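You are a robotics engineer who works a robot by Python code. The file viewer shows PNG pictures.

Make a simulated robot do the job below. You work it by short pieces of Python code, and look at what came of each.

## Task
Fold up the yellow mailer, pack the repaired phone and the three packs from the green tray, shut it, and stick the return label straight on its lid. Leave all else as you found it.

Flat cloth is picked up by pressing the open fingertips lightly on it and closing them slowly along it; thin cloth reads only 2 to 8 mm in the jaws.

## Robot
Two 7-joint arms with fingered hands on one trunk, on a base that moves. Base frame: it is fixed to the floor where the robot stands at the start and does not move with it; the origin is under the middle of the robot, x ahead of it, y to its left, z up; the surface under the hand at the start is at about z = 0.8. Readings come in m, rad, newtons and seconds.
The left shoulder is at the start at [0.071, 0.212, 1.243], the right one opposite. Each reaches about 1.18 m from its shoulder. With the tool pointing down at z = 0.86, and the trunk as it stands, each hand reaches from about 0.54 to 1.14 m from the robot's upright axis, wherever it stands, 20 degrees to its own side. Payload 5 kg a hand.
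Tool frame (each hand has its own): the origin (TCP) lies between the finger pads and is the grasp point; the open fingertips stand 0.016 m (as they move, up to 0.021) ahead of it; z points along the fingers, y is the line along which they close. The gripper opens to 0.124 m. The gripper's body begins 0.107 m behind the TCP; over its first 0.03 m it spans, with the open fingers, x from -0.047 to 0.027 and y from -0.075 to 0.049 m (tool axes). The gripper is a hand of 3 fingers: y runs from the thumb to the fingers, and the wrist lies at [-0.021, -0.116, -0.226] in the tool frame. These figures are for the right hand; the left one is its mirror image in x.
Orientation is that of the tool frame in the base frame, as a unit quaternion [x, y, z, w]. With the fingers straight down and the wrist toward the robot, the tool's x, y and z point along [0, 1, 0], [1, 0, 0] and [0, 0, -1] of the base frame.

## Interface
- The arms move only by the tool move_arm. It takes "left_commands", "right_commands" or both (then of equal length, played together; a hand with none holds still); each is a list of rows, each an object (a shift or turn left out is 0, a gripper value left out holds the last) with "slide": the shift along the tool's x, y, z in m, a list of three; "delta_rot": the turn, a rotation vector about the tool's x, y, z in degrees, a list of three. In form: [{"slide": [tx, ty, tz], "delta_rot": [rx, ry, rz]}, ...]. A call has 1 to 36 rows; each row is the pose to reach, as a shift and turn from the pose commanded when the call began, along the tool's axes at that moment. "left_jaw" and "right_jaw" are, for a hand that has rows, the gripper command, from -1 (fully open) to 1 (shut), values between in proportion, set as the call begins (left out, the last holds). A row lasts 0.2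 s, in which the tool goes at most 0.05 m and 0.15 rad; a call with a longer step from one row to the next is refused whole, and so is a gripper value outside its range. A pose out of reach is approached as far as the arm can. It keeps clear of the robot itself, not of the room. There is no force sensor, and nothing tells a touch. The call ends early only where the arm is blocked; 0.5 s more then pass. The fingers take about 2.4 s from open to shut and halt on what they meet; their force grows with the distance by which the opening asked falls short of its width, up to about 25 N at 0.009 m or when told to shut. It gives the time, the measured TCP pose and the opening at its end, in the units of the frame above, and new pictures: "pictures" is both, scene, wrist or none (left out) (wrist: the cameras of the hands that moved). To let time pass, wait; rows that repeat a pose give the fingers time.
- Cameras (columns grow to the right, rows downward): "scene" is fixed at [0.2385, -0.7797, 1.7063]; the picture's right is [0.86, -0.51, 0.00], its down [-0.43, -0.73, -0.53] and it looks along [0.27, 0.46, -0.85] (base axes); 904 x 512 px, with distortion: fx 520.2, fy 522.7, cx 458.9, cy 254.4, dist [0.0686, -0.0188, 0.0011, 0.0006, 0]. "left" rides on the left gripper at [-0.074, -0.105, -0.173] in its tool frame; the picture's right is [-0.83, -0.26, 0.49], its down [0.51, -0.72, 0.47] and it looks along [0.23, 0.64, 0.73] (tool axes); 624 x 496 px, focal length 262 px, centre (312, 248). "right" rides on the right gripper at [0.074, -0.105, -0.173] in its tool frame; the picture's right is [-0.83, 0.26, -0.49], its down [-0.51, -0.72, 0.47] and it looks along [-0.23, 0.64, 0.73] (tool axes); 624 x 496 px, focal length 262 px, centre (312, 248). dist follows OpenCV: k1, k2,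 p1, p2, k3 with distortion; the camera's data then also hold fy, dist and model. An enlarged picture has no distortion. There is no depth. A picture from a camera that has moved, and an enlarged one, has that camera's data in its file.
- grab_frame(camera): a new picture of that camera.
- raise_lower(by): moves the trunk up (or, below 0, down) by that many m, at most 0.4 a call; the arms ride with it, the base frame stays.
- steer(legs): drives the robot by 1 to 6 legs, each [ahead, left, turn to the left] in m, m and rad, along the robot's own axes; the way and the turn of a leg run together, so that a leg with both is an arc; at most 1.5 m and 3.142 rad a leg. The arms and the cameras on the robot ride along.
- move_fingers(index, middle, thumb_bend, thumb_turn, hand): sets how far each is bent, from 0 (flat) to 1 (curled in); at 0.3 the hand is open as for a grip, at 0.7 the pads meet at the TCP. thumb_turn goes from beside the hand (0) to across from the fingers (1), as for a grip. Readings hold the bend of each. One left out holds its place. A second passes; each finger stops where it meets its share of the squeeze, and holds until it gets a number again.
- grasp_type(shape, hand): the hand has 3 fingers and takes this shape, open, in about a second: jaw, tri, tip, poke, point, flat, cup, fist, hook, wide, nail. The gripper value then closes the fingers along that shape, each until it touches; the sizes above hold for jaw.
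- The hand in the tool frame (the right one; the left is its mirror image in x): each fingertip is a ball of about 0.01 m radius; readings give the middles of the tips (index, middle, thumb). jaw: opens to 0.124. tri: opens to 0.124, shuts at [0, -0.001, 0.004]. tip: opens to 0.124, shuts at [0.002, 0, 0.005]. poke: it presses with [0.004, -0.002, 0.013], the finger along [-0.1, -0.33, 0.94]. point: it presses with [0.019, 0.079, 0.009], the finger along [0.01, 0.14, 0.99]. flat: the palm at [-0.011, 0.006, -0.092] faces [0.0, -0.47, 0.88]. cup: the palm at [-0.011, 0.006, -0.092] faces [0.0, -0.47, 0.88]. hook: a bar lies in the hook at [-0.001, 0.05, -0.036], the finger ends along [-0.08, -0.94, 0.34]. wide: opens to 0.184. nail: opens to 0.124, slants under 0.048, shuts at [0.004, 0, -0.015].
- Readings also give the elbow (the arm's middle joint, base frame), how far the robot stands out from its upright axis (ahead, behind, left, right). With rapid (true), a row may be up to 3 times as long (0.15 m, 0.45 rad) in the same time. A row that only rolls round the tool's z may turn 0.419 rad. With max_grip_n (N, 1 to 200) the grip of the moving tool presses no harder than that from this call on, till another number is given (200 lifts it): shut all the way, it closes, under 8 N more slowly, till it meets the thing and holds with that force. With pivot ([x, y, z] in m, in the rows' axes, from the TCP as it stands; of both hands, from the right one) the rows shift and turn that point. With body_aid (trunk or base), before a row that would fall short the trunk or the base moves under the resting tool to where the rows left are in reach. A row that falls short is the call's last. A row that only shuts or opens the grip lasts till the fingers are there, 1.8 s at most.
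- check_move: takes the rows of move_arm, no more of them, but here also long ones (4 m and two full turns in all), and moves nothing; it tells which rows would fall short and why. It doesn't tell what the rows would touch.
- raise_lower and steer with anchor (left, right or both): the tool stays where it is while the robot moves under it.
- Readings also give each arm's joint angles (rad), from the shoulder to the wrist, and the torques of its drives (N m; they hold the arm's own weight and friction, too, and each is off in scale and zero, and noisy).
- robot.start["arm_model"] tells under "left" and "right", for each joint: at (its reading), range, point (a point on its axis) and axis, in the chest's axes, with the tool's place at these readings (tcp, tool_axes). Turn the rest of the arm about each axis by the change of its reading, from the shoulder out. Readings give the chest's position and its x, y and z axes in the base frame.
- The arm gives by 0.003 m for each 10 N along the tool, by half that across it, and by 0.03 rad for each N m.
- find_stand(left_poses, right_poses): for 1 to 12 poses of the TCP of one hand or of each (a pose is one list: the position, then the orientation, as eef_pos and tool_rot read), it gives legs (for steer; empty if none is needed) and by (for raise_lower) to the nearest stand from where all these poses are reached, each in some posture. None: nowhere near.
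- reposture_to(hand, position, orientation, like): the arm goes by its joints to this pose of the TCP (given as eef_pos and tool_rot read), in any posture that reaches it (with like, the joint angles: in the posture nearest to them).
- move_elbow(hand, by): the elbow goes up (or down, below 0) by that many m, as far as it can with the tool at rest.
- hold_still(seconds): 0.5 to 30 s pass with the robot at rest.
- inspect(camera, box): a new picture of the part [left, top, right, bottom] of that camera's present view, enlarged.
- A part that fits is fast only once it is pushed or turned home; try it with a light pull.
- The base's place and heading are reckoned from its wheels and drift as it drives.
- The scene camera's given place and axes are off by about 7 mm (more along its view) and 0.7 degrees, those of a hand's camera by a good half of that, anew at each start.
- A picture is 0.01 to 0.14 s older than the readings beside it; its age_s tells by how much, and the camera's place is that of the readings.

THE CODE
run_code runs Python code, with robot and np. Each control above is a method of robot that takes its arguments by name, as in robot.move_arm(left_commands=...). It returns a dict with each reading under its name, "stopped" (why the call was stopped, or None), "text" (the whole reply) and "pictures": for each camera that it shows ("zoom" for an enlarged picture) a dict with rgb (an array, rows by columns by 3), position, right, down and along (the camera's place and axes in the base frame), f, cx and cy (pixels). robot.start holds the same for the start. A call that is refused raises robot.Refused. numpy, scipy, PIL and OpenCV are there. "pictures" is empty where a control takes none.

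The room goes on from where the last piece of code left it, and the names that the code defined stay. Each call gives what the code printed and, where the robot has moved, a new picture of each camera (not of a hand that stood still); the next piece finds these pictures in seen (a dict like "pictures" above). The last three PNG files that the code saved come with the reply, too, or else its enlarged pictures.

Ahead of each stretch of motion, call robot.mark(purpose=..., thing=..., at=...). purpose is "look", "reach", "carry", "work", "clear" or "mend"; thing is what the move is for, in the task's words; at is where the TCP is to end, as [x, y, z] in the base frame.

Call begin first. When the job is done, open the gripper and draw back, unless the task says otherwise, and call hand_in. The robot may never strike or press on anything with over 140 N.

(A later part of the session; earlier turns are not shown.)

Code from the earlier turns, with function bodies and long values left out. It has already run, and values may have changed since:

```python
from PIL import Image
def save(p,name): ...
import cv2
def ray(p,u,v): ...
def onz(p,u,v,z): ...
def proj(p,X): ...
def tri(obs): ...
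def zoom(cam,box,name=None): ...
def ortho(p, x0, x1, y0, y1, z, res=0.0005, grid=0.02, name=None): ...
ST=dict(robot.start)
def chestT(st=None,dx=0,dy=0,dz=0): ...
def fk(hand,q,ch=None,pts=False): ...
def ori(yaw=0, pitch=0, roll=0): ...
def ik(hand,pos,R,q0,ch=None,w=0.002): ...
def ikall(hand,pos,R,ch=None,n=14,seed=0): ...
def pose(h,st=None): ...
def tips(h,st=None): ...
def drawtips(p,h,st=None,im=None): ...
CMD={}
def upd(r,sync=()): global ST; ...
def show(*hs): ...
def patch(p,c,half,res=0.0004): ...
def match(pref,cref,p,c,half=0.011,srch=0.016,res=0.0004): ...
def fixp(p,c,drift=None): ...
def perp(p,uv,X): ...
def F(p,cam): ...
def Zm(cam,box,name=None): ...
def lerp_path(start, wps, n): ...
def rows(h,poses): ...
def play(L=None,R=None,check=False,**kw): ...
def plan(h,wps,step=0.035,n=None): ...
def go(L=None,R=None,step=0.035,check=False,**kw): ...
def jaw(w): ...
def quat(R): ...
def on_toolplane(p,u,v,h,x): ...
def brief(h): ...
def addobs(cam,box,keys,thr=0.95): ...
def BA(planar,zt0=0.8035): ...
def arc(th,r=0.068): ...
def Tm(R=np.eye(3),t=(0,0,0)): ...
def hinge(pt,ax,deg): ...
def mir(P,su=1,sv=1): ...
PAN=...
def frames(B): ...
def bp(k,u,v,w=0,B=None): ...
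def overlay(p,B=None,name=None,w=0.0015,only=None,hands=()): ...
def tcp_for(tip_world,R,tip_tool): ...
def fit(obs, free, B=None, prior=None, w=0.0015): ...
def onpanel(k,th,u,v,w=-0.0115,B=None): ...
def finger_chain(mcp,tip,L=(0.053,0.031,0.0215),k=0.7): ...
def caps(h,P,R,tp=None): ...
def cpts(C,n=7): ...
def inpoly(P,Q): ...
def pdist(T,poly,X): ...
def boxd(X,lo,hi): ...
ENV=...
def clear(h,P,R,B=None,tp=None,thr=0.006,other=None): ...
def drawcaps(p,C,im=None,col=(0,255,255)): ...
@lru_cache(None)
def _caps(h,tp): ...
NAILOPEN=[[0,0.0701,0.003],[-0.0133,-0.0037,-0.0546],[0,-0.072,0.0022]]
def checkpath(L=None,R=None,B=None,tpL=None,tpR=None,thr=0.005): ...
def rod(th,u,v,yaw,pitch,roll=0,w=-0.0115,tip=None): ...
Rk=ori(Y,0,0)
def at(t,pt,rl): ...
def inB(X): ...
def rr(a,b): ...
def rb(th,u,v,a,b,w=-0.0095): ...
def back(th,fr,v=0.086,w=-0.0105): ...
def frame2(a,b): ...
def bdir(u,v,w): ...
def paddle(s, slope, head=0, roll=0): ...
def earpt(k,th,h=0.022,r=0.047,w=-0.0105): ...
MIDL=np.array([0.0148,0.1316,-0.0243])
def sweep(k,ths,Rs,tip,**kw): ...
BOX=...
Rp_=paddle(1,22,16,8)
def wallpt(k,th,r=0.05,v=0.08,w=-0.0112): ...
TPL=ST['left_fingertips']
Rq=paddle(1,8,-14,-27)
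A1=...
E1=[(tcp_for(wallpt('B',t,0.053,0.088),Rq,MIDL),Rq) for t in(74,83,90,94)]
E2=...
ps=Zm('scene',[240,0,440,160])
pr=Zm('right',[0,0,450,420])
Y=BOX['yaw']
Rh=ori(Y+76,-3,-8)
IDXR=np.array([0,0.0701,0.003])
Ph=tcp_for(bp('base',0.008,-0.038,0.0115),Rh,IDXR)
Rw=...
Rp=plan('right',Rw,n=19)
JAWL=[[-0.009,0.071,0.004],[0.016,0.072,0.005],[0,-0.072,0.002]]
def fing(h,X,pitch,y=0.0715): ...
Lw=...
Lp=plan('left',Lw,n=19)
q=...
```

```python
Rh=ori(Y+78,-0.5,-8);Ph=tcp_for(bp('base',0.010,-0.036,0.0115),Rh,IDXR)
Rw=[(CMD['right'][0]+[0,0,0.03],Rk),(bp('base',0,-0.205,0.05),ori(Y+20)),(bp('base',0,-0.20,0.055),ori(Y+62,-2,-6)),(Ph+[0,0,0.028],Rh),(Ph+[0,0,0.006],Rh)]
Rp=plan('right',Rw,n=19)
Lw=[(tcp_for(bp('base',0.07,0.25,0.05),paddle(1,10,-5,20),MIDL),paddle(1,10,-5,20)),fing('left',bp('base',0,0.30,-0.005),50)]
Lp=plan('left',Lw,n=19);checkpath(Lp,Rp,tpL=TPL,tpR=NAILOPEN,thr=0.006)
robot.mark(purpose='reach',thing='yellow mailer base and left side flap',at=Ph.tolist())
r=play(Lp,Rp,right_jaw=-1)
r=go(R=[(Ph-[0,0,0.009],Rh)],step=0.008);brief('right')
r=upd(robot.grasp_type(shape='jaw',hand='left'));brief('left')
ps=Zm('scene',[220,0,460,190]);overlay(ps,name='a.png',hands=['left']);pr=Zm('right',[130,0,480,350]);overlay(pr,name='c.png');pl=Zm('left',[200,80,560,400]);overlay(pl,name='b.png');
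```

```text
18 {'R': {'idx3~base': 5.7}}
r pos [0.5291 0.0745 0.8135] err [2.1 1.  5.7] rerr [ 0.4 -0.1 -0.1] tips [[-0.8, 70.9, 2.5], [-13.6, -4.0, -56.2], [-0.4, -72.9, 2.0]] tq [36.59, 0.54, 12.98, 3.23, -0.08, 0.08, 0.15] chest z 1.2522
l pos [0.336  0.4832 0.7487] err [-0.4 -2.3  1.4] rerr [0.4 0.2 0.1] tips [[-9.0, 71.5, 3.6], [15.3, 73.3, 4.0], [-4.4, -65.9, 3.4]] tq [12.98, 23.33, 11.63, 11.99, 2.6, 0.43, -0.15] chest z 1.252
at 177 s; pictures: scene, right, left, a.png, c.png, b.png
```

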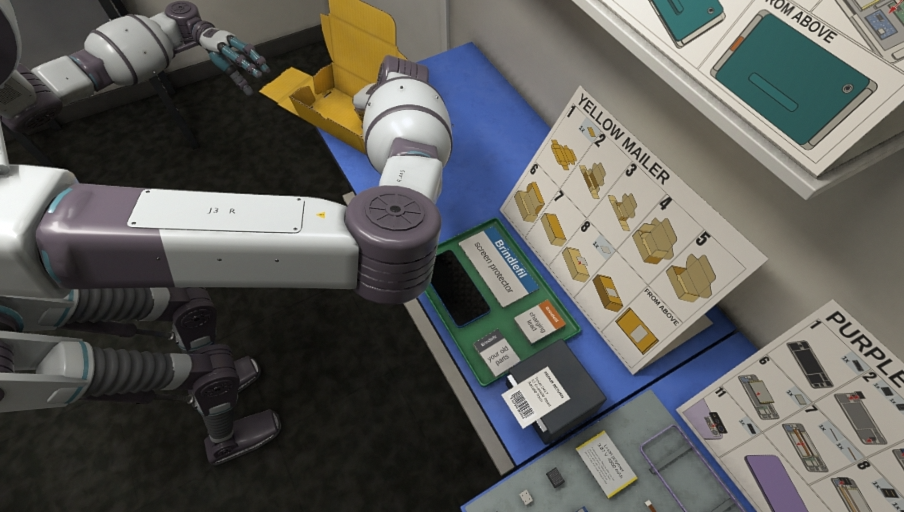

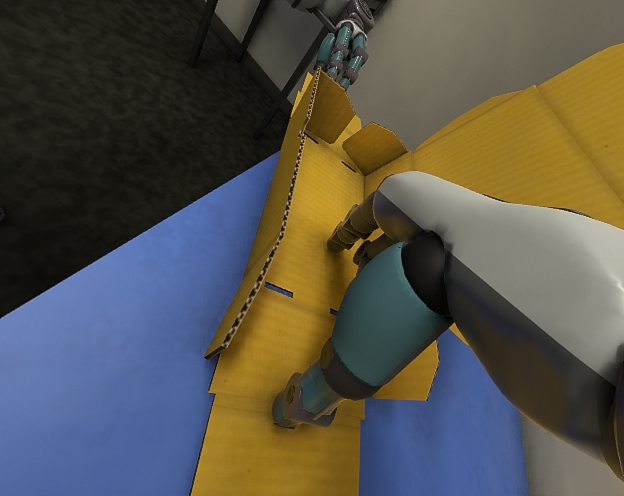

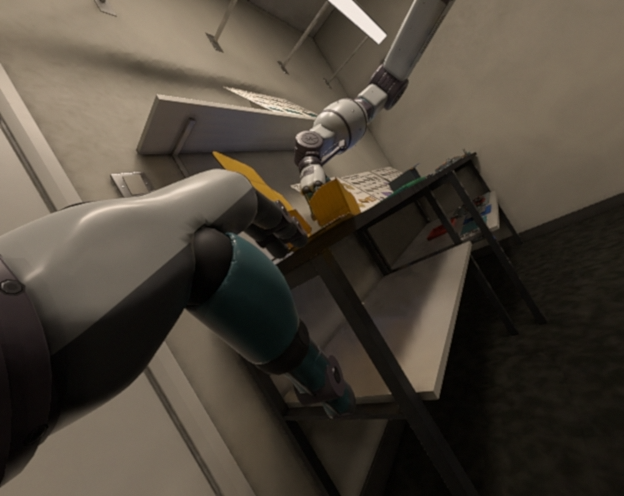

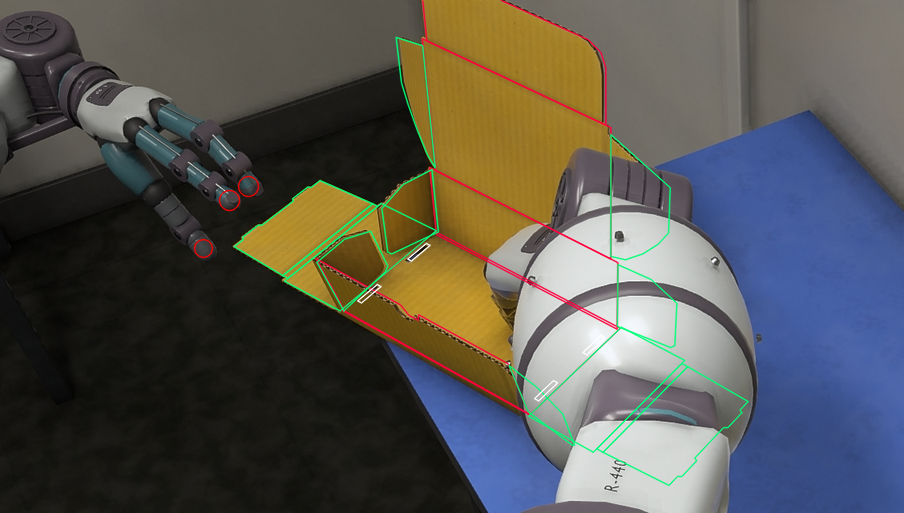

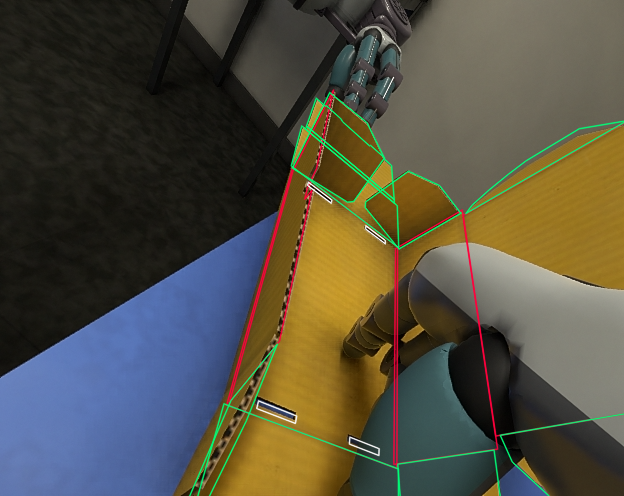

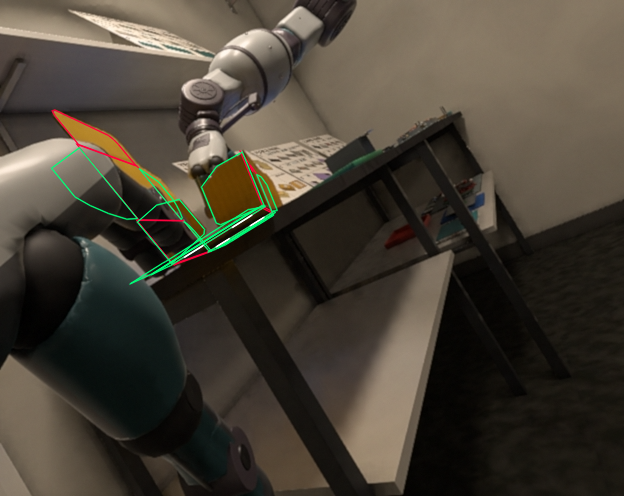

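```python
def sidept(s,th,phi=0,v=0.229,w=-0.0112,u=0.0):
    n='L' if s>0 else 'R'
    return bp('i'+n,u,s*v,w,{**BOX,'o'+n:th,'r'+n:phi/2,'i'+n:phi/2})
A1=plan('left',[fing('left',bp('base',0,0.27,-0.036),56),fing('left',bp('base',0,0.232,-0.038),58)],step=0.022)
seq=[(-5,58),(4,58),(14,58),(25,58),(36,58),(47,56),(58,52),(68,47),(77,41),(84,37),(88,35)]
S1=[fing('left',sidept(1,t),p) for t,p in seq]
checkpath(A1,tpL=JAWL)
for (t,_),(p,R) in zip(seq,S1): print(t,clear('left',p,R,{**BOX,'oL':max(t,-2)},JAWL))
robot.mark(purpose='work',thing='yellow mailer left side wall',at=S1[-1][0].tolist())
r=play(A1+S1,[(Ph-[0,0,0.012],Rh)]);brief('left');brief('right')
BOX['oL']=86
ps=Zm('scene',[240,10,400,140]);overlay(ps,name='a.png',hands=['left']);pr=Zm('right',[260,0,460,220]);overlay(pr,name='c.png');pl=Zm('left',[200,80,560,400]);overlay(pl,name='b.png');
```

```text
-5 {'idx2~iL': -4.3, 'idx3~iL': -3.0, 'mid2~iL': -1.5, 'mid3~iL': -0.3}
4 {'idx2~iL': -8.1, 'idx3~iL': -6.9, 'mid2~iL': -5.5, 'mid3~iL': -4.3}
14 {'idx2~iL': -4.3, 'idx3~iL': -3.1, 'mid2~iL': -1.7, 'mid3~iL': -0.9}
25 {'idx2~iL': -0.1, 'idx3~iL': -0.2, 'mid2~iL': 2.3, 'mid3~iL': -1.0}
36 {'idx2~iL': 3.9, 'idx3~iL': -0.1, 'mid3~iL': -1.1}
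47 {'idx3~iL': 0.0, 'mid3~iL': -1.2}
58 {'idx3~iL': 0.0, 'mid3~iL': -1.2}
68 {'idx3~iL': 0.1, 'mid3~iL': -1.3}
77 {'idx3~iL': 0.1, 'mid3~iL': -1.3}
84 {'idx3~iL': 0.1, 'mid3~iL': -1.3}
88 {'idx3~iL': 0.1, 'mid3~iL': -1.3}
l pos [0.4052 0.3333 0.8876] err [-1.5 -1.6  1. ] rerr [ 0.1 -0.1 -0. ] tips [[-9.1, 69.8, 3.9], [16.5, 71.8, 5.3], [-1.3, -71.8, 2.2]] tq [17.23, 20.4, 12.77, 10.46, 2.23, 1.21, -0.18] chest z 1.252
r pos [0.5284 0.0772 0.8139] err [1.4 3.7 9.1] rerr [ 1.4 -0.2 -0.2] tips [[1.5, 66.6, 4.2], [-13.6, -4.0, -56.2], [0.0, -71.8, -0.1]] tq [32.52, 4.24, 8.72, 1.22, -1.14, -1.57, -0.12] chest z 1.252
at 182 s; pictures: scene, left, a.png, c.png, b.png
```

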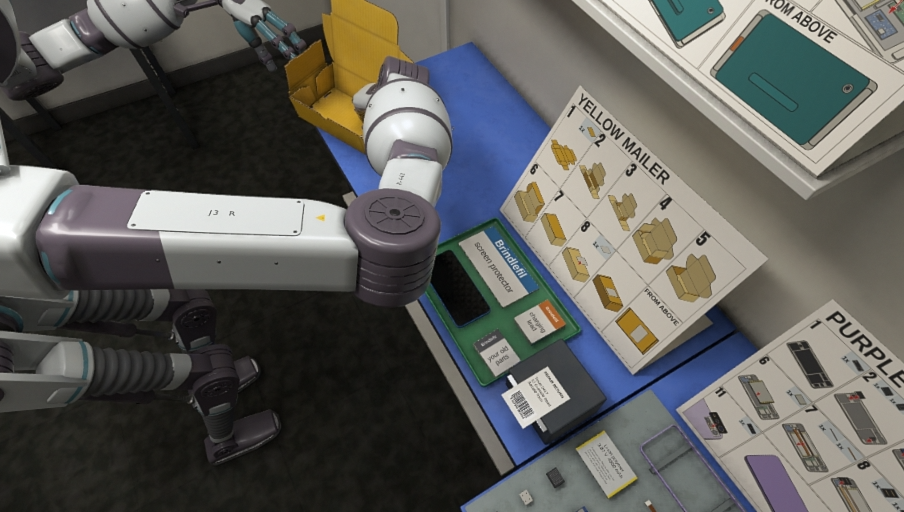

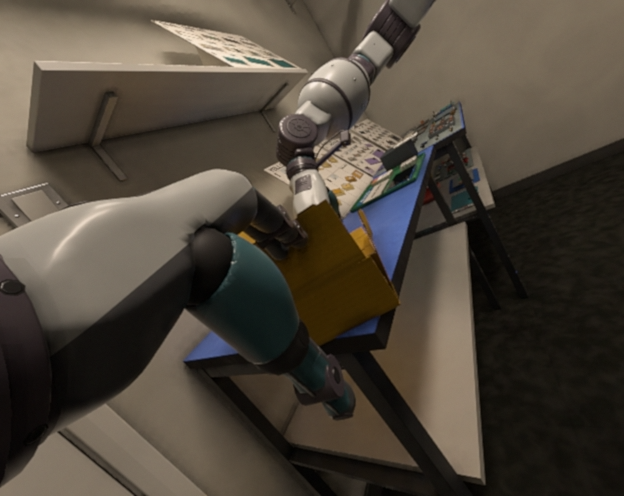

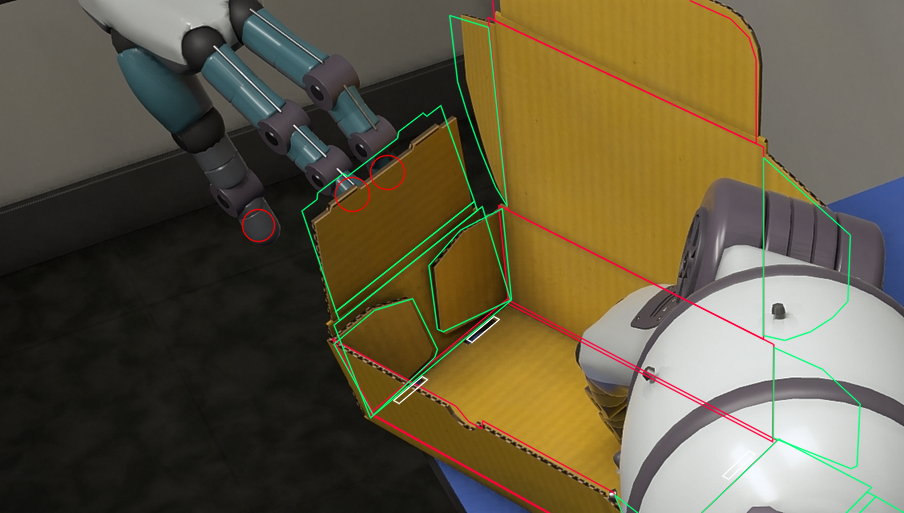

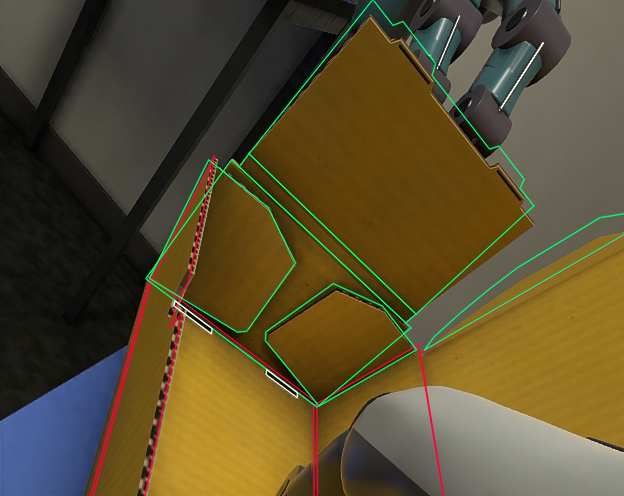

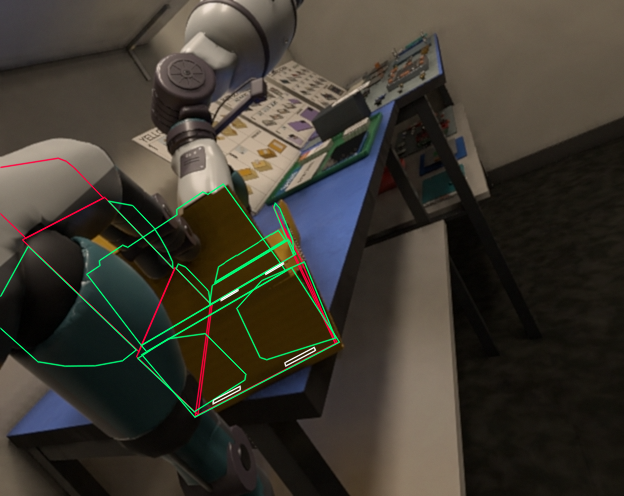

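```python
BOX.update(oL=90,eBL=89,eFL=91)
def jtips(h,y): 
    s=1 if h=='left' else -1
    return [[-s*0.0085,y,0.005],[s*0.0158,y,0.005],[0,-y-0.001,0.004]]
seq=[(12,33,0.230),(26,29,0.231),(41,25,0.232),(55,20,0.233),(68,16,0.233),(80,12,0.233),(91,9,0.233),(100,8,0.233)]
ys=[max(0.0365,0.0715-0.0052*(i+1)) for i in range(len(seq))]
S2=[fing('left',sidept(1,90,f,v),p,y) for (f,p,v),y in zip(seq,ys)]
for (f,*_),(p,R),y in zip(seq,S2,ys): print(f,clear('left',p,R,{**BOX,'rL':f/2,'iL':f/2},jtips('left',y),0.012,caps('right',*pose('right'))))
robot.mark(purpose='work',thing='yellow mailer left side wall',at=S2[-1][0].tolist())
r=play(S2,left_jaw=jaw(0.053));brief('left');brief('right')
BOX.update(rL=50,iL=50)
ps=Zm('scene',[260,30,400,140]);overlay(ps,name='a.png',hands=['left']);pr=Zm('right',[270,20,440,200]);overlay(pr,name='c.png',hands=['left']);pl=Zm('left',[200,130,480,400]);overlay(pl,name='b.png');
```

```text
12 {'idx3~iL': -1.0, 'mid3~iL': -1.0}
26 {'idx3~iL': -1.0, 'mid3~iL': -1.0}
41 {'idx3~iL': -1.1, 'mid3~iL': -1.1}
55 {'idx3~iL': -1.1, 'mid3~iL': -1.1}
68 {'idx3~iL': -1.1, 'mid3~iL': -1.1}
80 {'idx3~iL': -1.1, 'mid3~iL': -1.1}
91 {'th3~oL': 6.3, 'th3~rL': 6.3, 'idx3~iL': -1.1, 'mid3~iL': -1.1, 'th3~iL': 10.6}
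100 {'th3~eFL': 11.3, 'th3~oL': 4.8, 'th3~rL': 5.2, 'idx3~iL': -1.1, 'mid3~iL': -1.1, 'th3~iL': 11.2}
l pos [0.4472 0.2471 0.8786] err [ 0.  -1.1  1.3] rerr [-0.   0.1 -0.1] tips [[-8.6, 36.8, 4.2], [14.4, 35.3, 3.7], [0.1, -36.9, 3.3]] tq [24.63, 15.23, 12.55, 8.79, 1.26, 1.43, -0.33] chest z 1.252
r pos [0.528  0.0774 0.8151] err [ 1.   3.9 10.3] rerr [ 1.3 -0.1  0. ] tips [[1.5, 66.6, 4.2], [-13.6, -4.0, -56.2], [0.5, -71.2, 1.1]] tq [33.09, 1.61, 9.27, 2.29, -0.79, -1.42, 0.06] chest z 1.252
at 185 s; pictures: scene, left, a.png, c.png, b.png
```

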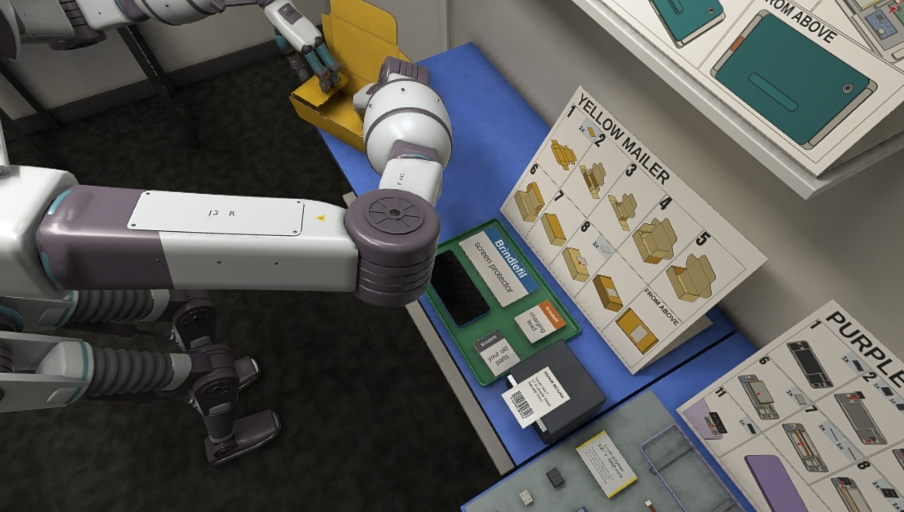

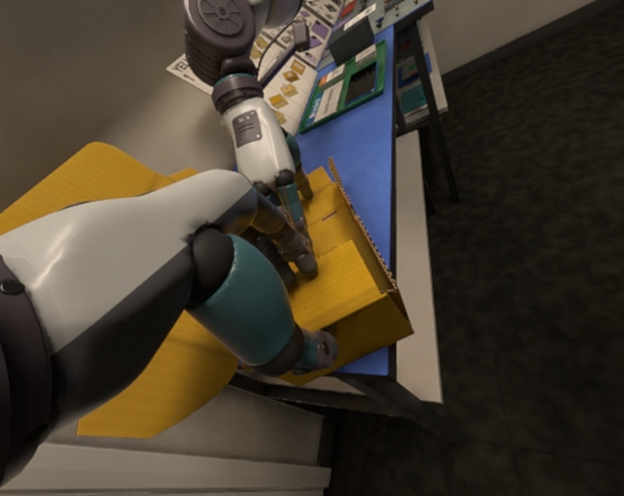

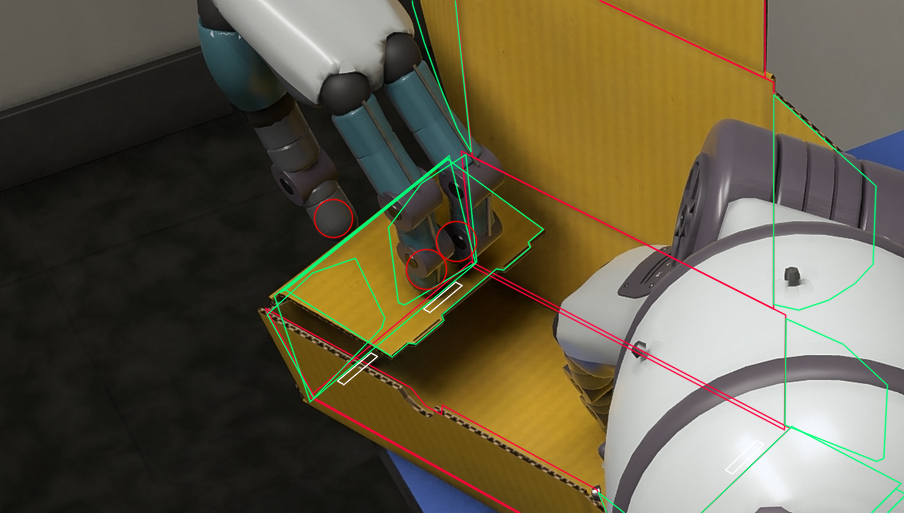

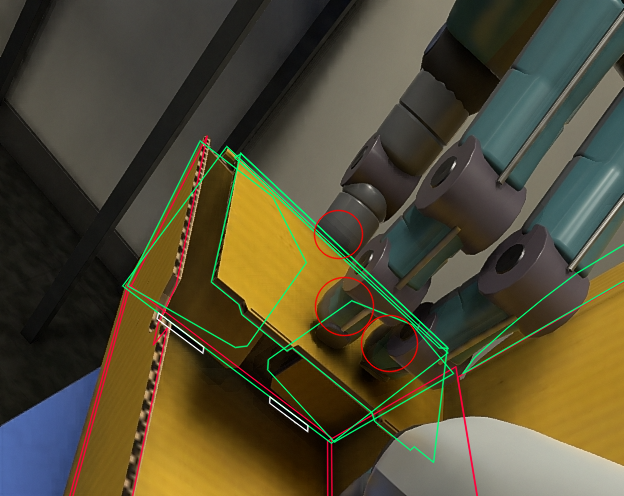

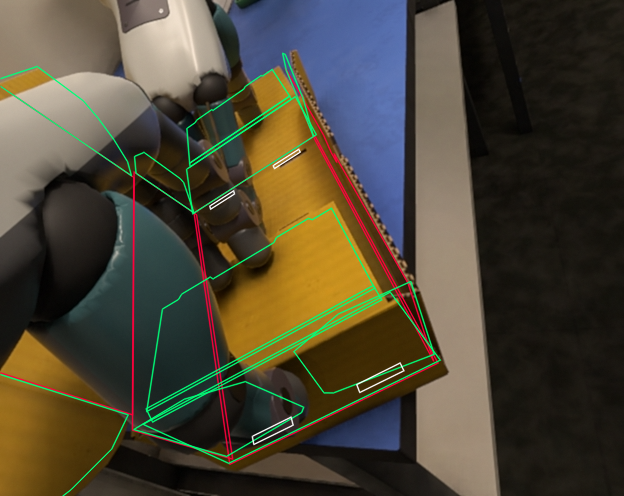

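```python
import inspect as _insp
for h in ('left','right'):
    show(h)
print(BOX)
```

```text
left pos [0.4472 0.2471 0.8786] err mm [ 0.  -1.1  1.3] rot err [-0.   0.1 -0.1] gap 0.0516 bend [0.52, 0.54, 0.55, 1.0]
   tips [[0.455, 0.2099, 0.8796], [0.4752, 0.221, 0.8798], [0.4321, 0.2799, 0.8702]] 
   tool tips [[-0.0086, 0.0368, 0.0042], [0.0144, 0.0353, 0.0037], [0.0001, -0.0369, 0.0033]] 
   q [0.707, 0.923, -0.241, 2.059, 1.443, -1.225, -0.581] tq [24.63, 15.23, 12.55, 8.79, 1.26, 1.43, -0.33] elbow [0.0312, 0.5873, 0.9648]
right pos [0.528  0.0774 0.8151] err mm [ 1.   3.9 10.3] rot err [ 1.3 -0.1  0. ] gap 0.1052 bend [0.33, 0.93, 0.38, 0.97]
   tips [[0.5122, 0.1422, 0.8116], [0.5342, 0.0739, 0.8726], [0.5436, 0.008, 0.813]] 
   tool tips [[0.0015, 0.0666, 0.0042], [-0.0136, -0.004, -0.0562], [0.0005, -0.0712, 0.0011]] 
   q [1.826, 0.525, -1.714, 1.66, 1.756, -0.757, -0.885] tq [33.09, 1.61, 9.27, 2.29, -0.79, -1.42, 0.06] elbow [0.3422, -0.423, 1.1468]
{'x': 0.4873826448049567, 'y': 0.17038645233023658, 'z': 0.802, 'yaw': 25.020619771966125, 'rx': 0.4172542817576349, 'ry': 0, 'F': 81, 'B': 81, 'lid': 0.3795649849207391, 'tuck': 0.0, 'eFL': 91, 'eBL': 89, 'oL': 90, 'rL': 50, 'iL': 50, 'dL': -22.773121982049343, 'eFR': -7.533278662269978, 'eBR': -7.944104816512094, 'oR': 0.0, 'rR': 0.0, 'iR': 0.0, 'dR': 0.0}
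at 185 s; pictures: none, as the robot has not moved
```

```python
ps=F(robot.grab_frame(camera='scene')['pictures']['scene'],'scene')
pl=F(robot.grab_frame(camera='left')['pictures']['left'],'left')
pr=F(robot.grab_frame(camera='right')['pictures']['right'],'right')
print(proj(ps,[[BOX['x'],BOX['y'],0.83]]))
save(ps,'s.png')
def big(im,k=2): return cv2.resize(im,None,fx=k,fy=k,interpolation=cv2.INTER_CUBIC)
Image.fromarray(big(overlay(pl))).save('l.png');Image.fromarray(big(overlay(pr))).save('r.png')
print(PAN)
print(ENV)
```

```text
[[349.0014 110.4551]]
{'base': (None, None, None, [(-0.0615, -0.1075), (0.0615, -0.1075), (0.0615, 0.1075), (-0.0615, 0.1075)]), 'F': ('base', (-0.0615, 0, 0), (0, 1, 0), [(-0.0615, -0.105), (-0.1295, -0.105), (-0.1295, -0.01), (-0.1195, -0.005), (-0.1195, 0.005), (-0.1295, 0.01), (-0.1295, 0.105), (-0.0615, 0.105)]), 'B': ('base', (0.0615, 0, 0), (0, -1, 0), [(0.0615, -0.105), (0.1295, -0.105), (0.1295, 0.105), (0.0615, 0.105)]), 'lid': ('B', (0.1295, 0, 0), (0, -1, 0), [(0.1295, -0.0975), (0.2485, -0.0975), (0.2485, 0.0975), (0.1295, 0.0975)]), 'tuck': ('lid', (0.2485, 0, 0), (0, -1, 0), [(0.2485, -0.0925), (0.295, -0.0925), (0.305, -0.088), (0.3105, -0.076), (0.3105, 0.076), (0.305, 0.088), (0.295, 0.0925), (0.2485, 0.0925)]), 'eFL': ('F', (0, 0.105, 0), (1, 0, 0), [(-0.0645, 0.105), (-0.0645, 0.158), (-0.068, 0.162), (-0.112, 0.162), (-0.1255, 0.137), (-0.1275, 0.105)]), 'eBL': ('B', (0, 0.105, 0), (1, 0, 0), [(0.0645, 0.105), (0.0645, 0.158), (0.068, 0.162), (0.112, 0.162), (0.1255, 0.137), (0.1275, 0.105)]), 'oL': ('base', (0, 0.1075, 0), (1, 0, 0), [(-0.063, 0.1075), (-0.063, 0.1765), (0.063, 0.1765), (0.063, 0.1075)]), 'rL': ('oL', (0, 0.1765, 0), (1, 0, 0), [(-0.0585, 0.1765), (-0.0585, 0.183), (0.0585, 0.183), (0.0585, 0.1765)]),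 'iL': ('rL', (0, 0.183, 0), (1, 0, 0), [(-0.0585, 0.183), (-0.0555, 0.2485), (-0.044, 0.2485), (-0.042, 0.2515), (-0.022, 0.2515), (-0.02, 0.2485), (0.02, 0.2485), (0.022, 0.2515), (0.042, 0.2515), (0.044, 0.2485), (0.0555, 0.2485), (0.0585, 0.183)]), 'dL': ('lid', (0, 0.0975, 0), (1, 0, 0), [(0.132, 0.0975), (0.136, 0.113), (0.15, 0.131), (0.166, 0.146), (0.181, 0.156), (0.2215, 0.156), (0.2425, 0.0975)]), 'eFR': ('F', (0, -0.105, 0), (-1, 0, 0), [(-0.0645, -0.105), (-0.0645, -0.158), (-0.068, -0.162), (-0.112, -0.162), (-0.1255, -0.137), (-0.1275, -0.105)]), 'eBR': ('B', (0, -0.105, 0), (-1, 0, 0), [(0.0645, -0.105), (0.0645, -0.158), (0.068, -0.162), (0.112, -0.162), (0.1255, -0.137), (0.1275, -0.105)]), 'oR': ('base', (0, -0.1075, 0), (-1, 0, 0), [(-0.063, -0.1075), (-0.063, -0.1765), (0.063, -0.1765), (0.063, -0.1075)]), 'rR': ('oR', (0, -0.1765, 0), (-1, 0, 0), [(-0.0585, -0.1765), (-0.0585, -0.183), (0.0585, -0.183), (0.0585, -0.1765)]), 'iR': ('rR', (0, -0.183, 0), (-1, 0, 0), [(-0.0585, -0.183), (-0.0555, -0.2485), (-0.044, -0.2485), (-0.042, -0.2515), (-0.022, -0.2515), (-0.02, -0.2485), (0.02, -0.2485), (0.022, -0.2515), (0.042, -0.2515), (0.044, -0.2485), (0.0555, -0.2485), (0.0585, -0.183)]), 'dR': ('lid', (0, -0.0975, 0), (-1, 0, 0), [(0.132, -0.0975), (0.136, -0.113), (0.15, -0.131), (0.166, -0.146), (0.181, -0.156), (0.2215, -0.156), (0.2425, -0.0975)])}
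{'table': ([0.404, -1.5, 0.772], [0.887, 0.275, 0.8005]), 'wall': ([0.887, -2, 0], [2, 2, 3]), 'shelf': ([0.68, -0.7, 1.16], [0.9, 0.3, 1.4]), 'printer': ([0.455, -0.672, 0.8], [0.59, -0.553, 0.875])}
at 187 s; pictures: s.png, l.png, r.png
```

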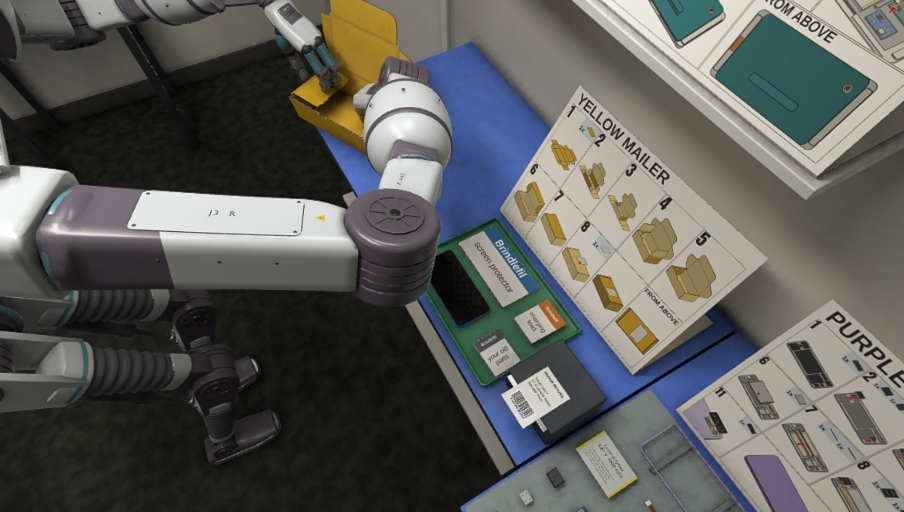

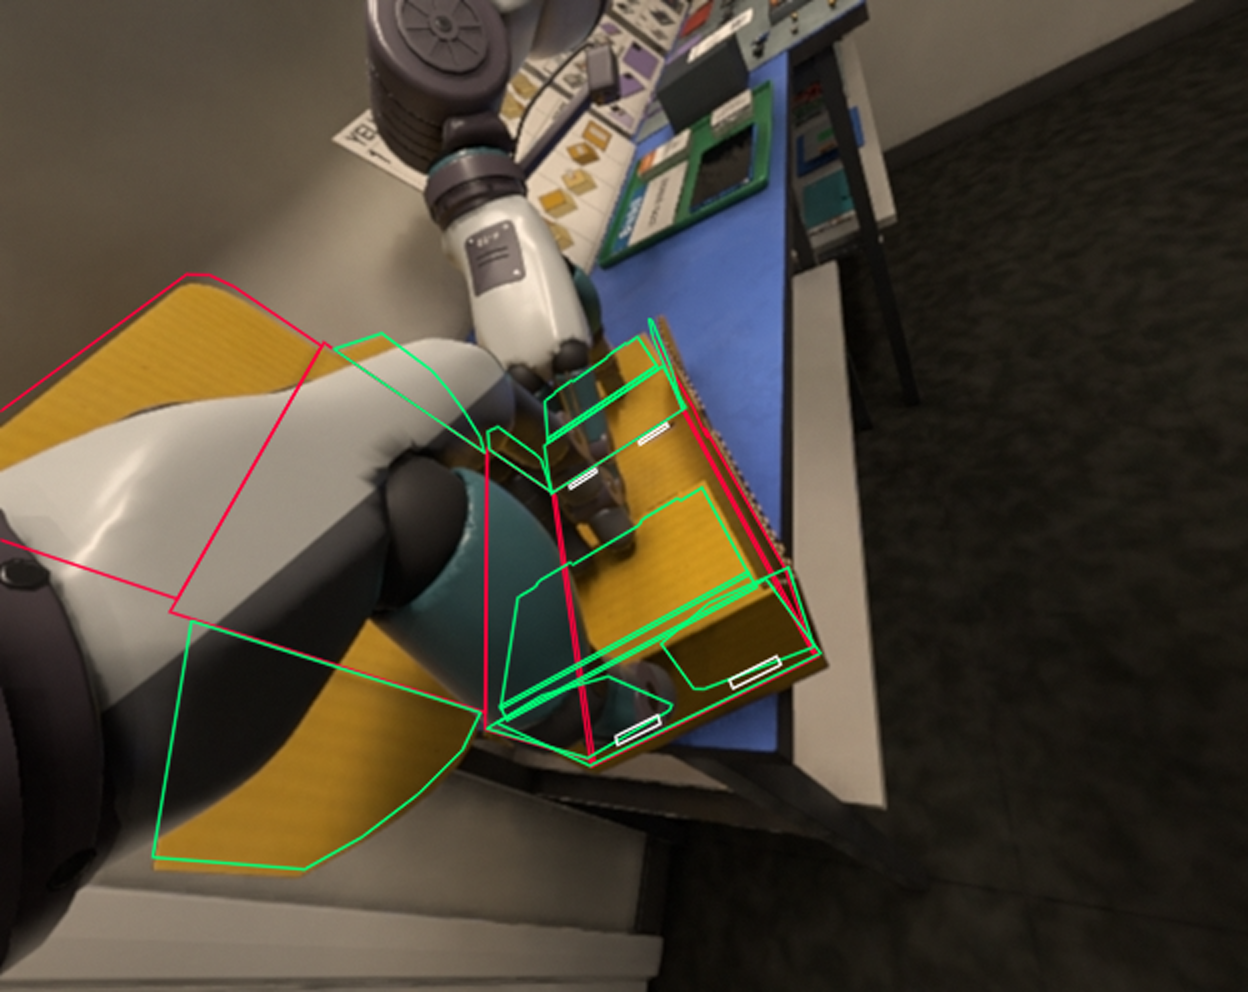

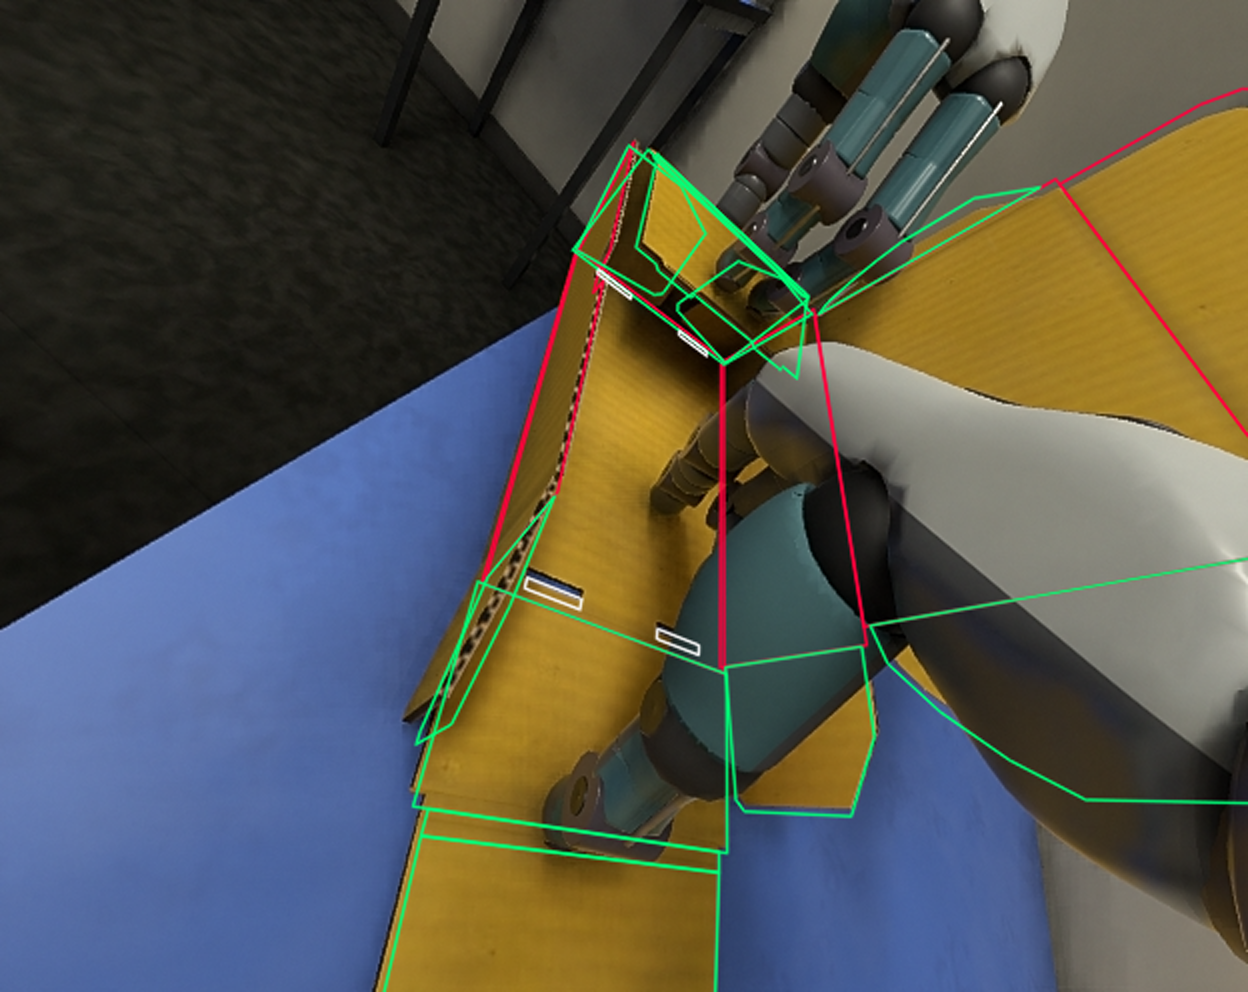

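```python
def inbox(X,B=None):
    T=np.linalg.inv(frames(B or BOX)['base']);X=np.atleast_2d(X);return (X@T[:3,:3].T+T[:3,3])
print(inbox(tips('left')).round(4))
for phi in (100,110,120,130,140,150,160,170,180):
    for v in (0.233,):
        X=sidept(1,90,phi,v);print(phi,v,inbox(X).round(4), 'edge',inbox(sidept(1,90,phi,0.2515,0)).round(4))
```

```text
[[-0.0127  0.0501  0.0772]
 [ 0.0104  0.0516  0.0774]
 [-0.0038  0.1231  0.0673]]
100 0.233 [[-0.      0.0513  0.0755]] edge [[-0.      0.0351  0.0613]]
110 0.233 [[-0.      0.0514  0.0662]] edge [[-0.      0.0378  0.0493]]
120 0.233 [[-0.      0.053   0.0569]] edge [[-0.      0.0425  0.038 ]]
130 0.233 [[-0.      0.0561  0.0482]] edge [[-0.      0.0491  0.0277]]
140 0.233 [[-0.      0.0607  0.0401]] edge [[-0.      0.0574  0.0187]]
150 0.233 [[-0.      0.0665  0.033 ]] edge [[-0.      0.067   0.0114]]
160 0.233 [[-0.      0.0735  0.027 ]] edge [[-0.      0.0777  0.0058]]
170 0.233 [[-0.      0.0813  0.0223]] edge [[-0.      0.0891  0.0021]]
180 0.233 [[0.     0.0898 0.019 ]] edge [[-0.      0.101   0.0005]]
at 187 s; pictures: none, as the robot has not moved
```

```python
def rollpose(h,phi,pitch,v=0.233,vt=0.1198,th=90):
    s=1 if h=='left' else -1
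    X=sidept(s,th,phi,v);d=vt-abs(inbox(X)[0,1])
    d=d/np.cos(np.radians(pitch));y=d/2
    return fing(h,X,pitch,y),2*y-0.0205,y
steps=[(115,6),(130,3),(150,0),(168,0)]
for phi,pt in steps:
    (P,R),g,y=rollpose('left',phi,pt)
    B={**BOX,'rL':phi/2,'iL':phi/2}
    print(phi,P.round(4),round(g,4),clear('left',P,R,B,jtips('left',y),0.004,caps('right',*CMD['right'])))
(P1,R1),g1,_=rollpose('left',115,6);(P2,R2),g2,_=rollpose('left',130,3)
robot.mark(purpose='work',thing='yellow mailer',at=rollpose('left',168,0)[0][0].tolist())
r=play(L=[(P1,R1),(P2,R2)],left_jaw=jaw(g2))
show('left');print(inbox(tips('left')).round(4))
(P3,R3),g3,_=rollpose('left',140,1.5);(P4,R4),g4,_=rollpose('left',150,0)
r=play(L=[(P3,R3),(P4,R4)],left_jaw=jaw(g4))
show('left');print(inbox(tips('left')).round(4))
BOX.update(rL=75,iL=75)
p=Zm('right',[250,30,450,230],'z.png');overlay(p,name='zo.png')
```

```text
115 [0.4479 0.2468 0.8648] 0.0477 {'th3~oL': 1.0, 'idx3~iL': -1.0, 'mid3~iL': -1.0}
130 [0.4471 0.2485 0.8534] 0.0433 {'th3~oL': 1.0, 'idx3~iL': -1.0, 'mid3~iL': -1.0}
150 [0.4449 0.2531 0.84  ] 0.0328 {'th3~oL': 1.0, 'idx3~iL': -0.9, 'mid3~iL': -0.9}
168 [0.4421 0.2591 0.8302] 0.0196 {'th3~oL': 1.0, 'idx3~iL': -0.7, 'mid3~iL': -0.7}
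left pos [0.4472 0.2484 0.8544] err mm [ 0.1 -0.1  1. ] rot err [-0.  -0.  -0.1] gap 0.046 bend [0.56, 0.55, 0.55, 1.0]
   tips [[0.4535, 0.2164, 0.851], [0.4756, 0.2255, 0.8521], [0.433, 0.2779, 0.8487]] 
   tool tips [[-0.0078, 0.0314, 0.0051], [0.0161, 0.0326, 0.0041], [-0.0004, -0.033, 0.0039]] 
   q [0.745, 0.915, -0.309, 2.044, 1.368, -1.265, -0.553] tq [26.53, 14.27, 13.68, 8.88, 1.2, 1.46, -0.27] elbow [0.0416, 0.5839, 0.9655]
[[-0.0112  0.0564  0.0486]
 [ 0.0126  0.0553  0.0497]
 [-0.0038  0.1208  0.0459]]
left pos [0.4451 0.2541 0.8434] err mm [0.2 1.  3.4] rot err [0.2 0.  0.3] gap 0.0355 bend [0.62, 0.6, 0.58, 1.0]
   tips [[0.4475, 0.2294, 0.8386], [0.4701, 0.2371, 0.8392], [0.4333, 0.279, 0.8396]] 
   tool tips [[-0.0084, 0.0234, 0.0047], [0.0153, 0.0261, 0.0041], [0.0, -0.0275, 0.0039]] 
   q [0.759, 0.916, -0.34, 2.04, 1.328, -1.293, -0.529] tq [24.49, 13.24, 10.88, 7.59, 1.37, 1.71, -0.32] elbow [0.0424, 0.5823, 0.9653]
[[-0.0112  0.0706  0.0361]
 [ 0.0125  0.068   0.0367]
 [-0.003   0.1215  0.0367]]
at 189 s; pictures: scene, left, z.png, zo.png
```

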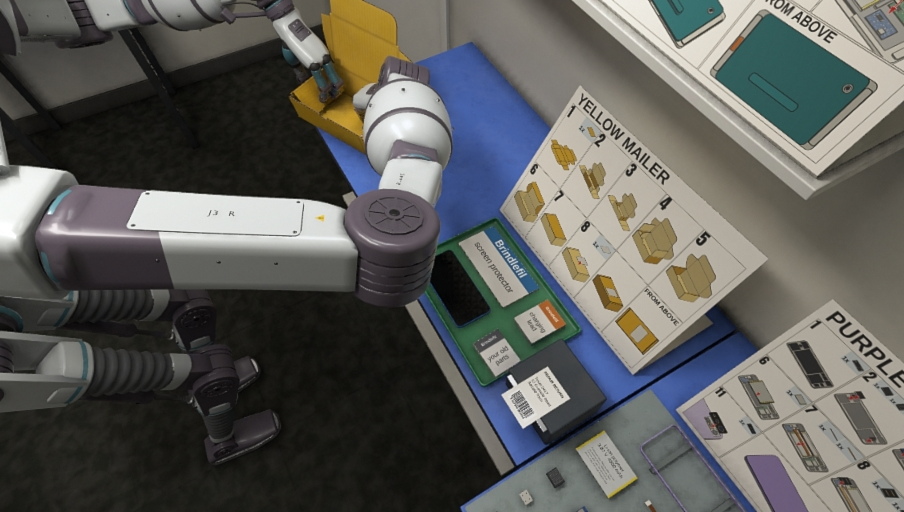

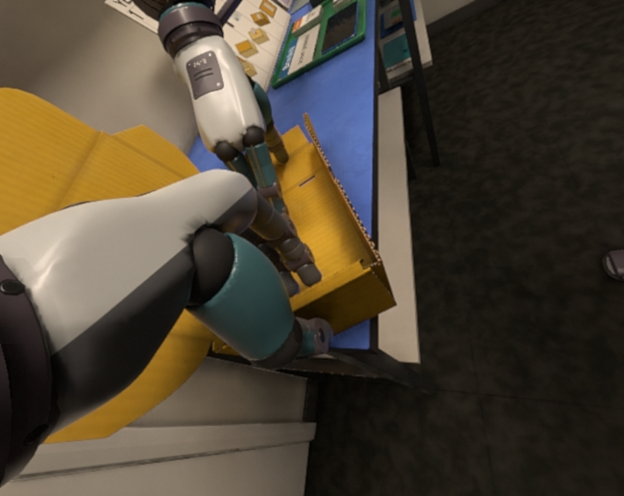

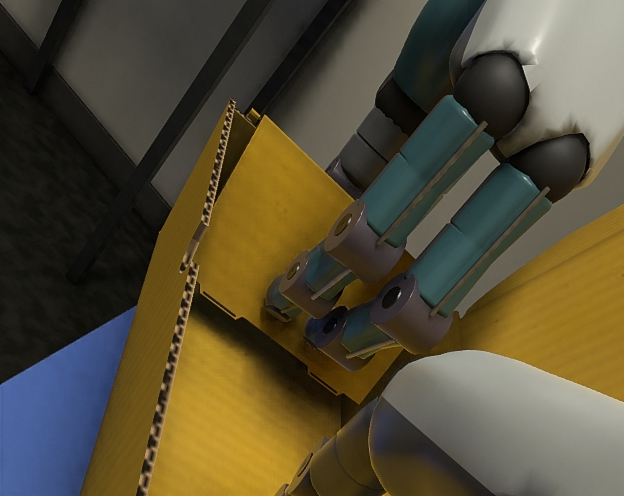

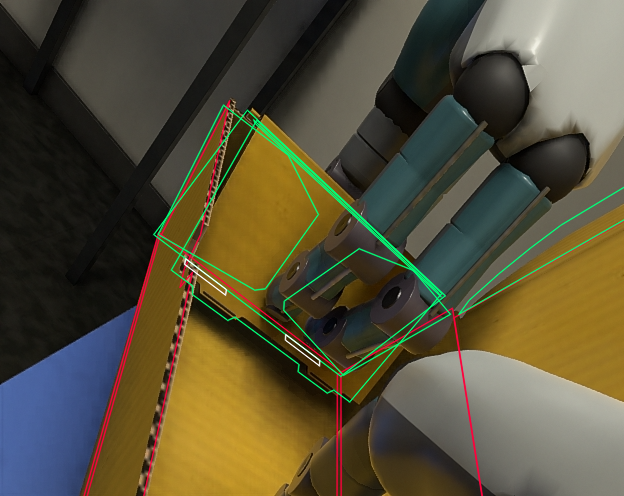

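```python
(P5,R5),g5,_=rollpose('left',166,0)
r=play(L=[(P5,R5)],left_jaw=jaw(g5))
show('left');print(inbox(tips('left')).round(4))
p=Zm('right',[270,80,400,210],'z1.png')
(P6,R6),g6,_=rollpose('left',180,0,v=0.229,vt=0.119)
print(P6,g6)
r=play(L=[(P6,R6),(P6,R6),(P6,R6)],left_jaw=1.0)
show('left');print(inbox(tips('left')).round(4))
BOX.update(rL=90,iL=90)
p=Zm('right',[270,80,400,210],'z.png');overlay(p,name='zo.png')
```

```text
left pos [0.4414 0.2579 0.8384] err mm [-1.  -0.5  7.3] rot err [-0.1 -0.1  0.3] gap 0.0313 bend [0.63, 0.62, 0.6, 1.0]
   tips [[0.443, 0.2339, 0.8346], [0.4656, 0.2435, 0.8341], [0.4313, 0.2791, 0.836]] 
   tool tips [[-0.0088, 0.0224, 0.0038], [0.0157, 0.0233, 0.0044], [-0.0001, -0.0235, 0.0023]] 
   q [0.742, 0.923, -0.335, 2.035, 1.333, -1.278, -0.545] tq [18.89, 13.93, 8.91, 7.16, 0.96, 0.49, -0.22] elbow [0.0393, 0.583, 0.9645]
[[-0.0133  0.0765  0.0321]
 [ 0.0112  0.0757  0.0315]
 [-0.0049  0.1225  0.0332]]
[0.4401 0.2634 0.8302] 0.0087000000000001
left pos [0.4425 0.259  0.8382] err mm [ 2.4 -4.4  8. ] rot err [-0.3 -0.2 -0.1] gap 0.0312 bend [0.62, 0.61, 0.61, 1.0]
   tips [[0.4451, 0.2348, 0.8346], [0.468, 0.2425, 0.8345], [0.4337, 0.2779, 0.8352]] 
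   tool tips [[-0.0078, 0.023, 0.0037], [0.0161, 0.0257, 0.0039], [0.0, -0.0209, 0.0029]] 
   q [0.733, 0.93, -0.326, 2.035, 1.346, -1.271, -0.559] tq [18.83, 19.41, 10.33, 4.4, -0.67, -1.03, -0.35] elbow [0.0341, 0.5885, 0.9647]
[[-0.011   0.0765  0.0321]
 [ 0.0129  0.0738  0.0319]
 [-0.0032  0.1204  0.0323]]
at 193 s; pictures: scene, left, z1.png, z.png, zo.png
```

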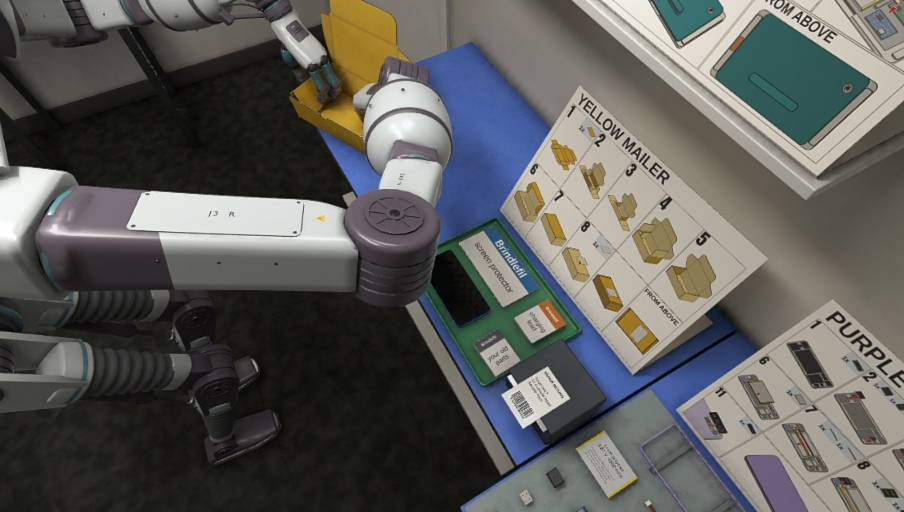

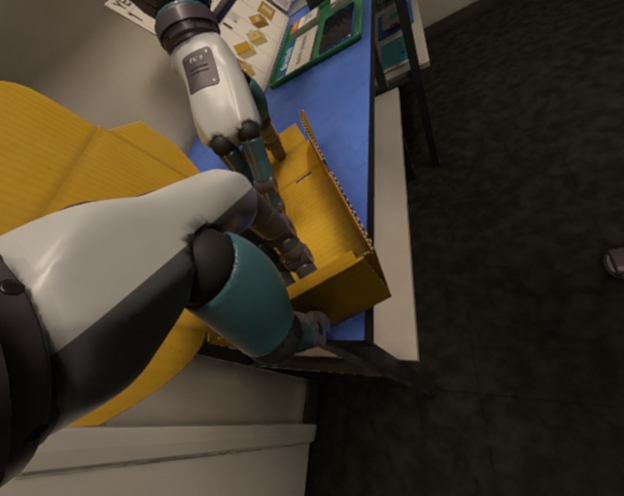

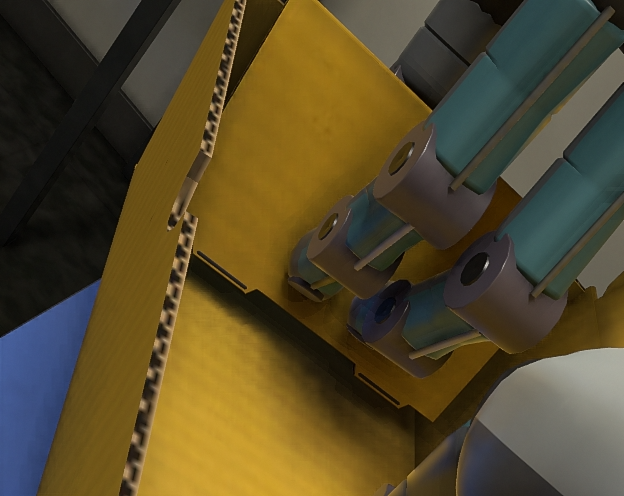

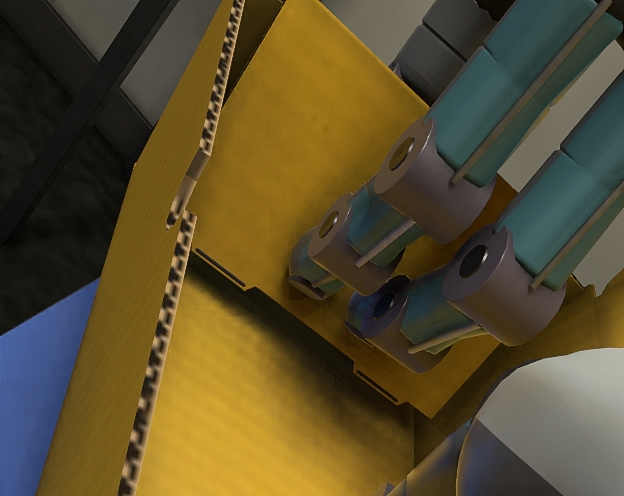

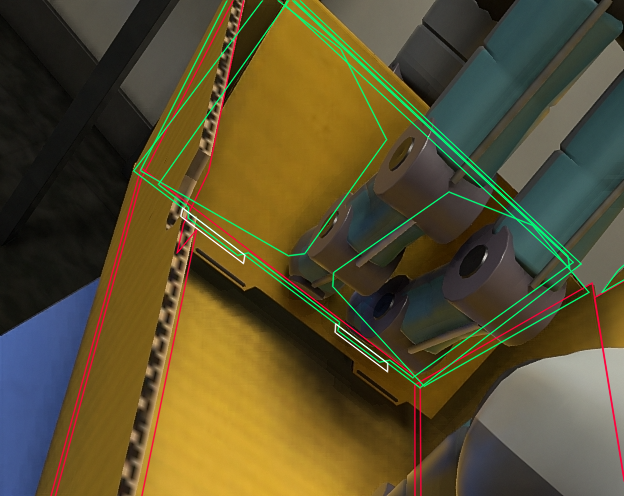

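```python
zl=Zm('left',[290,220,410,340],'zl.png')
zs=Zm('scene',[280,50,380,150],'zs.png')
zr=Zm('right',[300,130,380,210],'zr.png')
zr2=Zm('right',[290,50,370,130])
```

```text
at 196 s; pictures: zl.png, zs.png, zr.png
```

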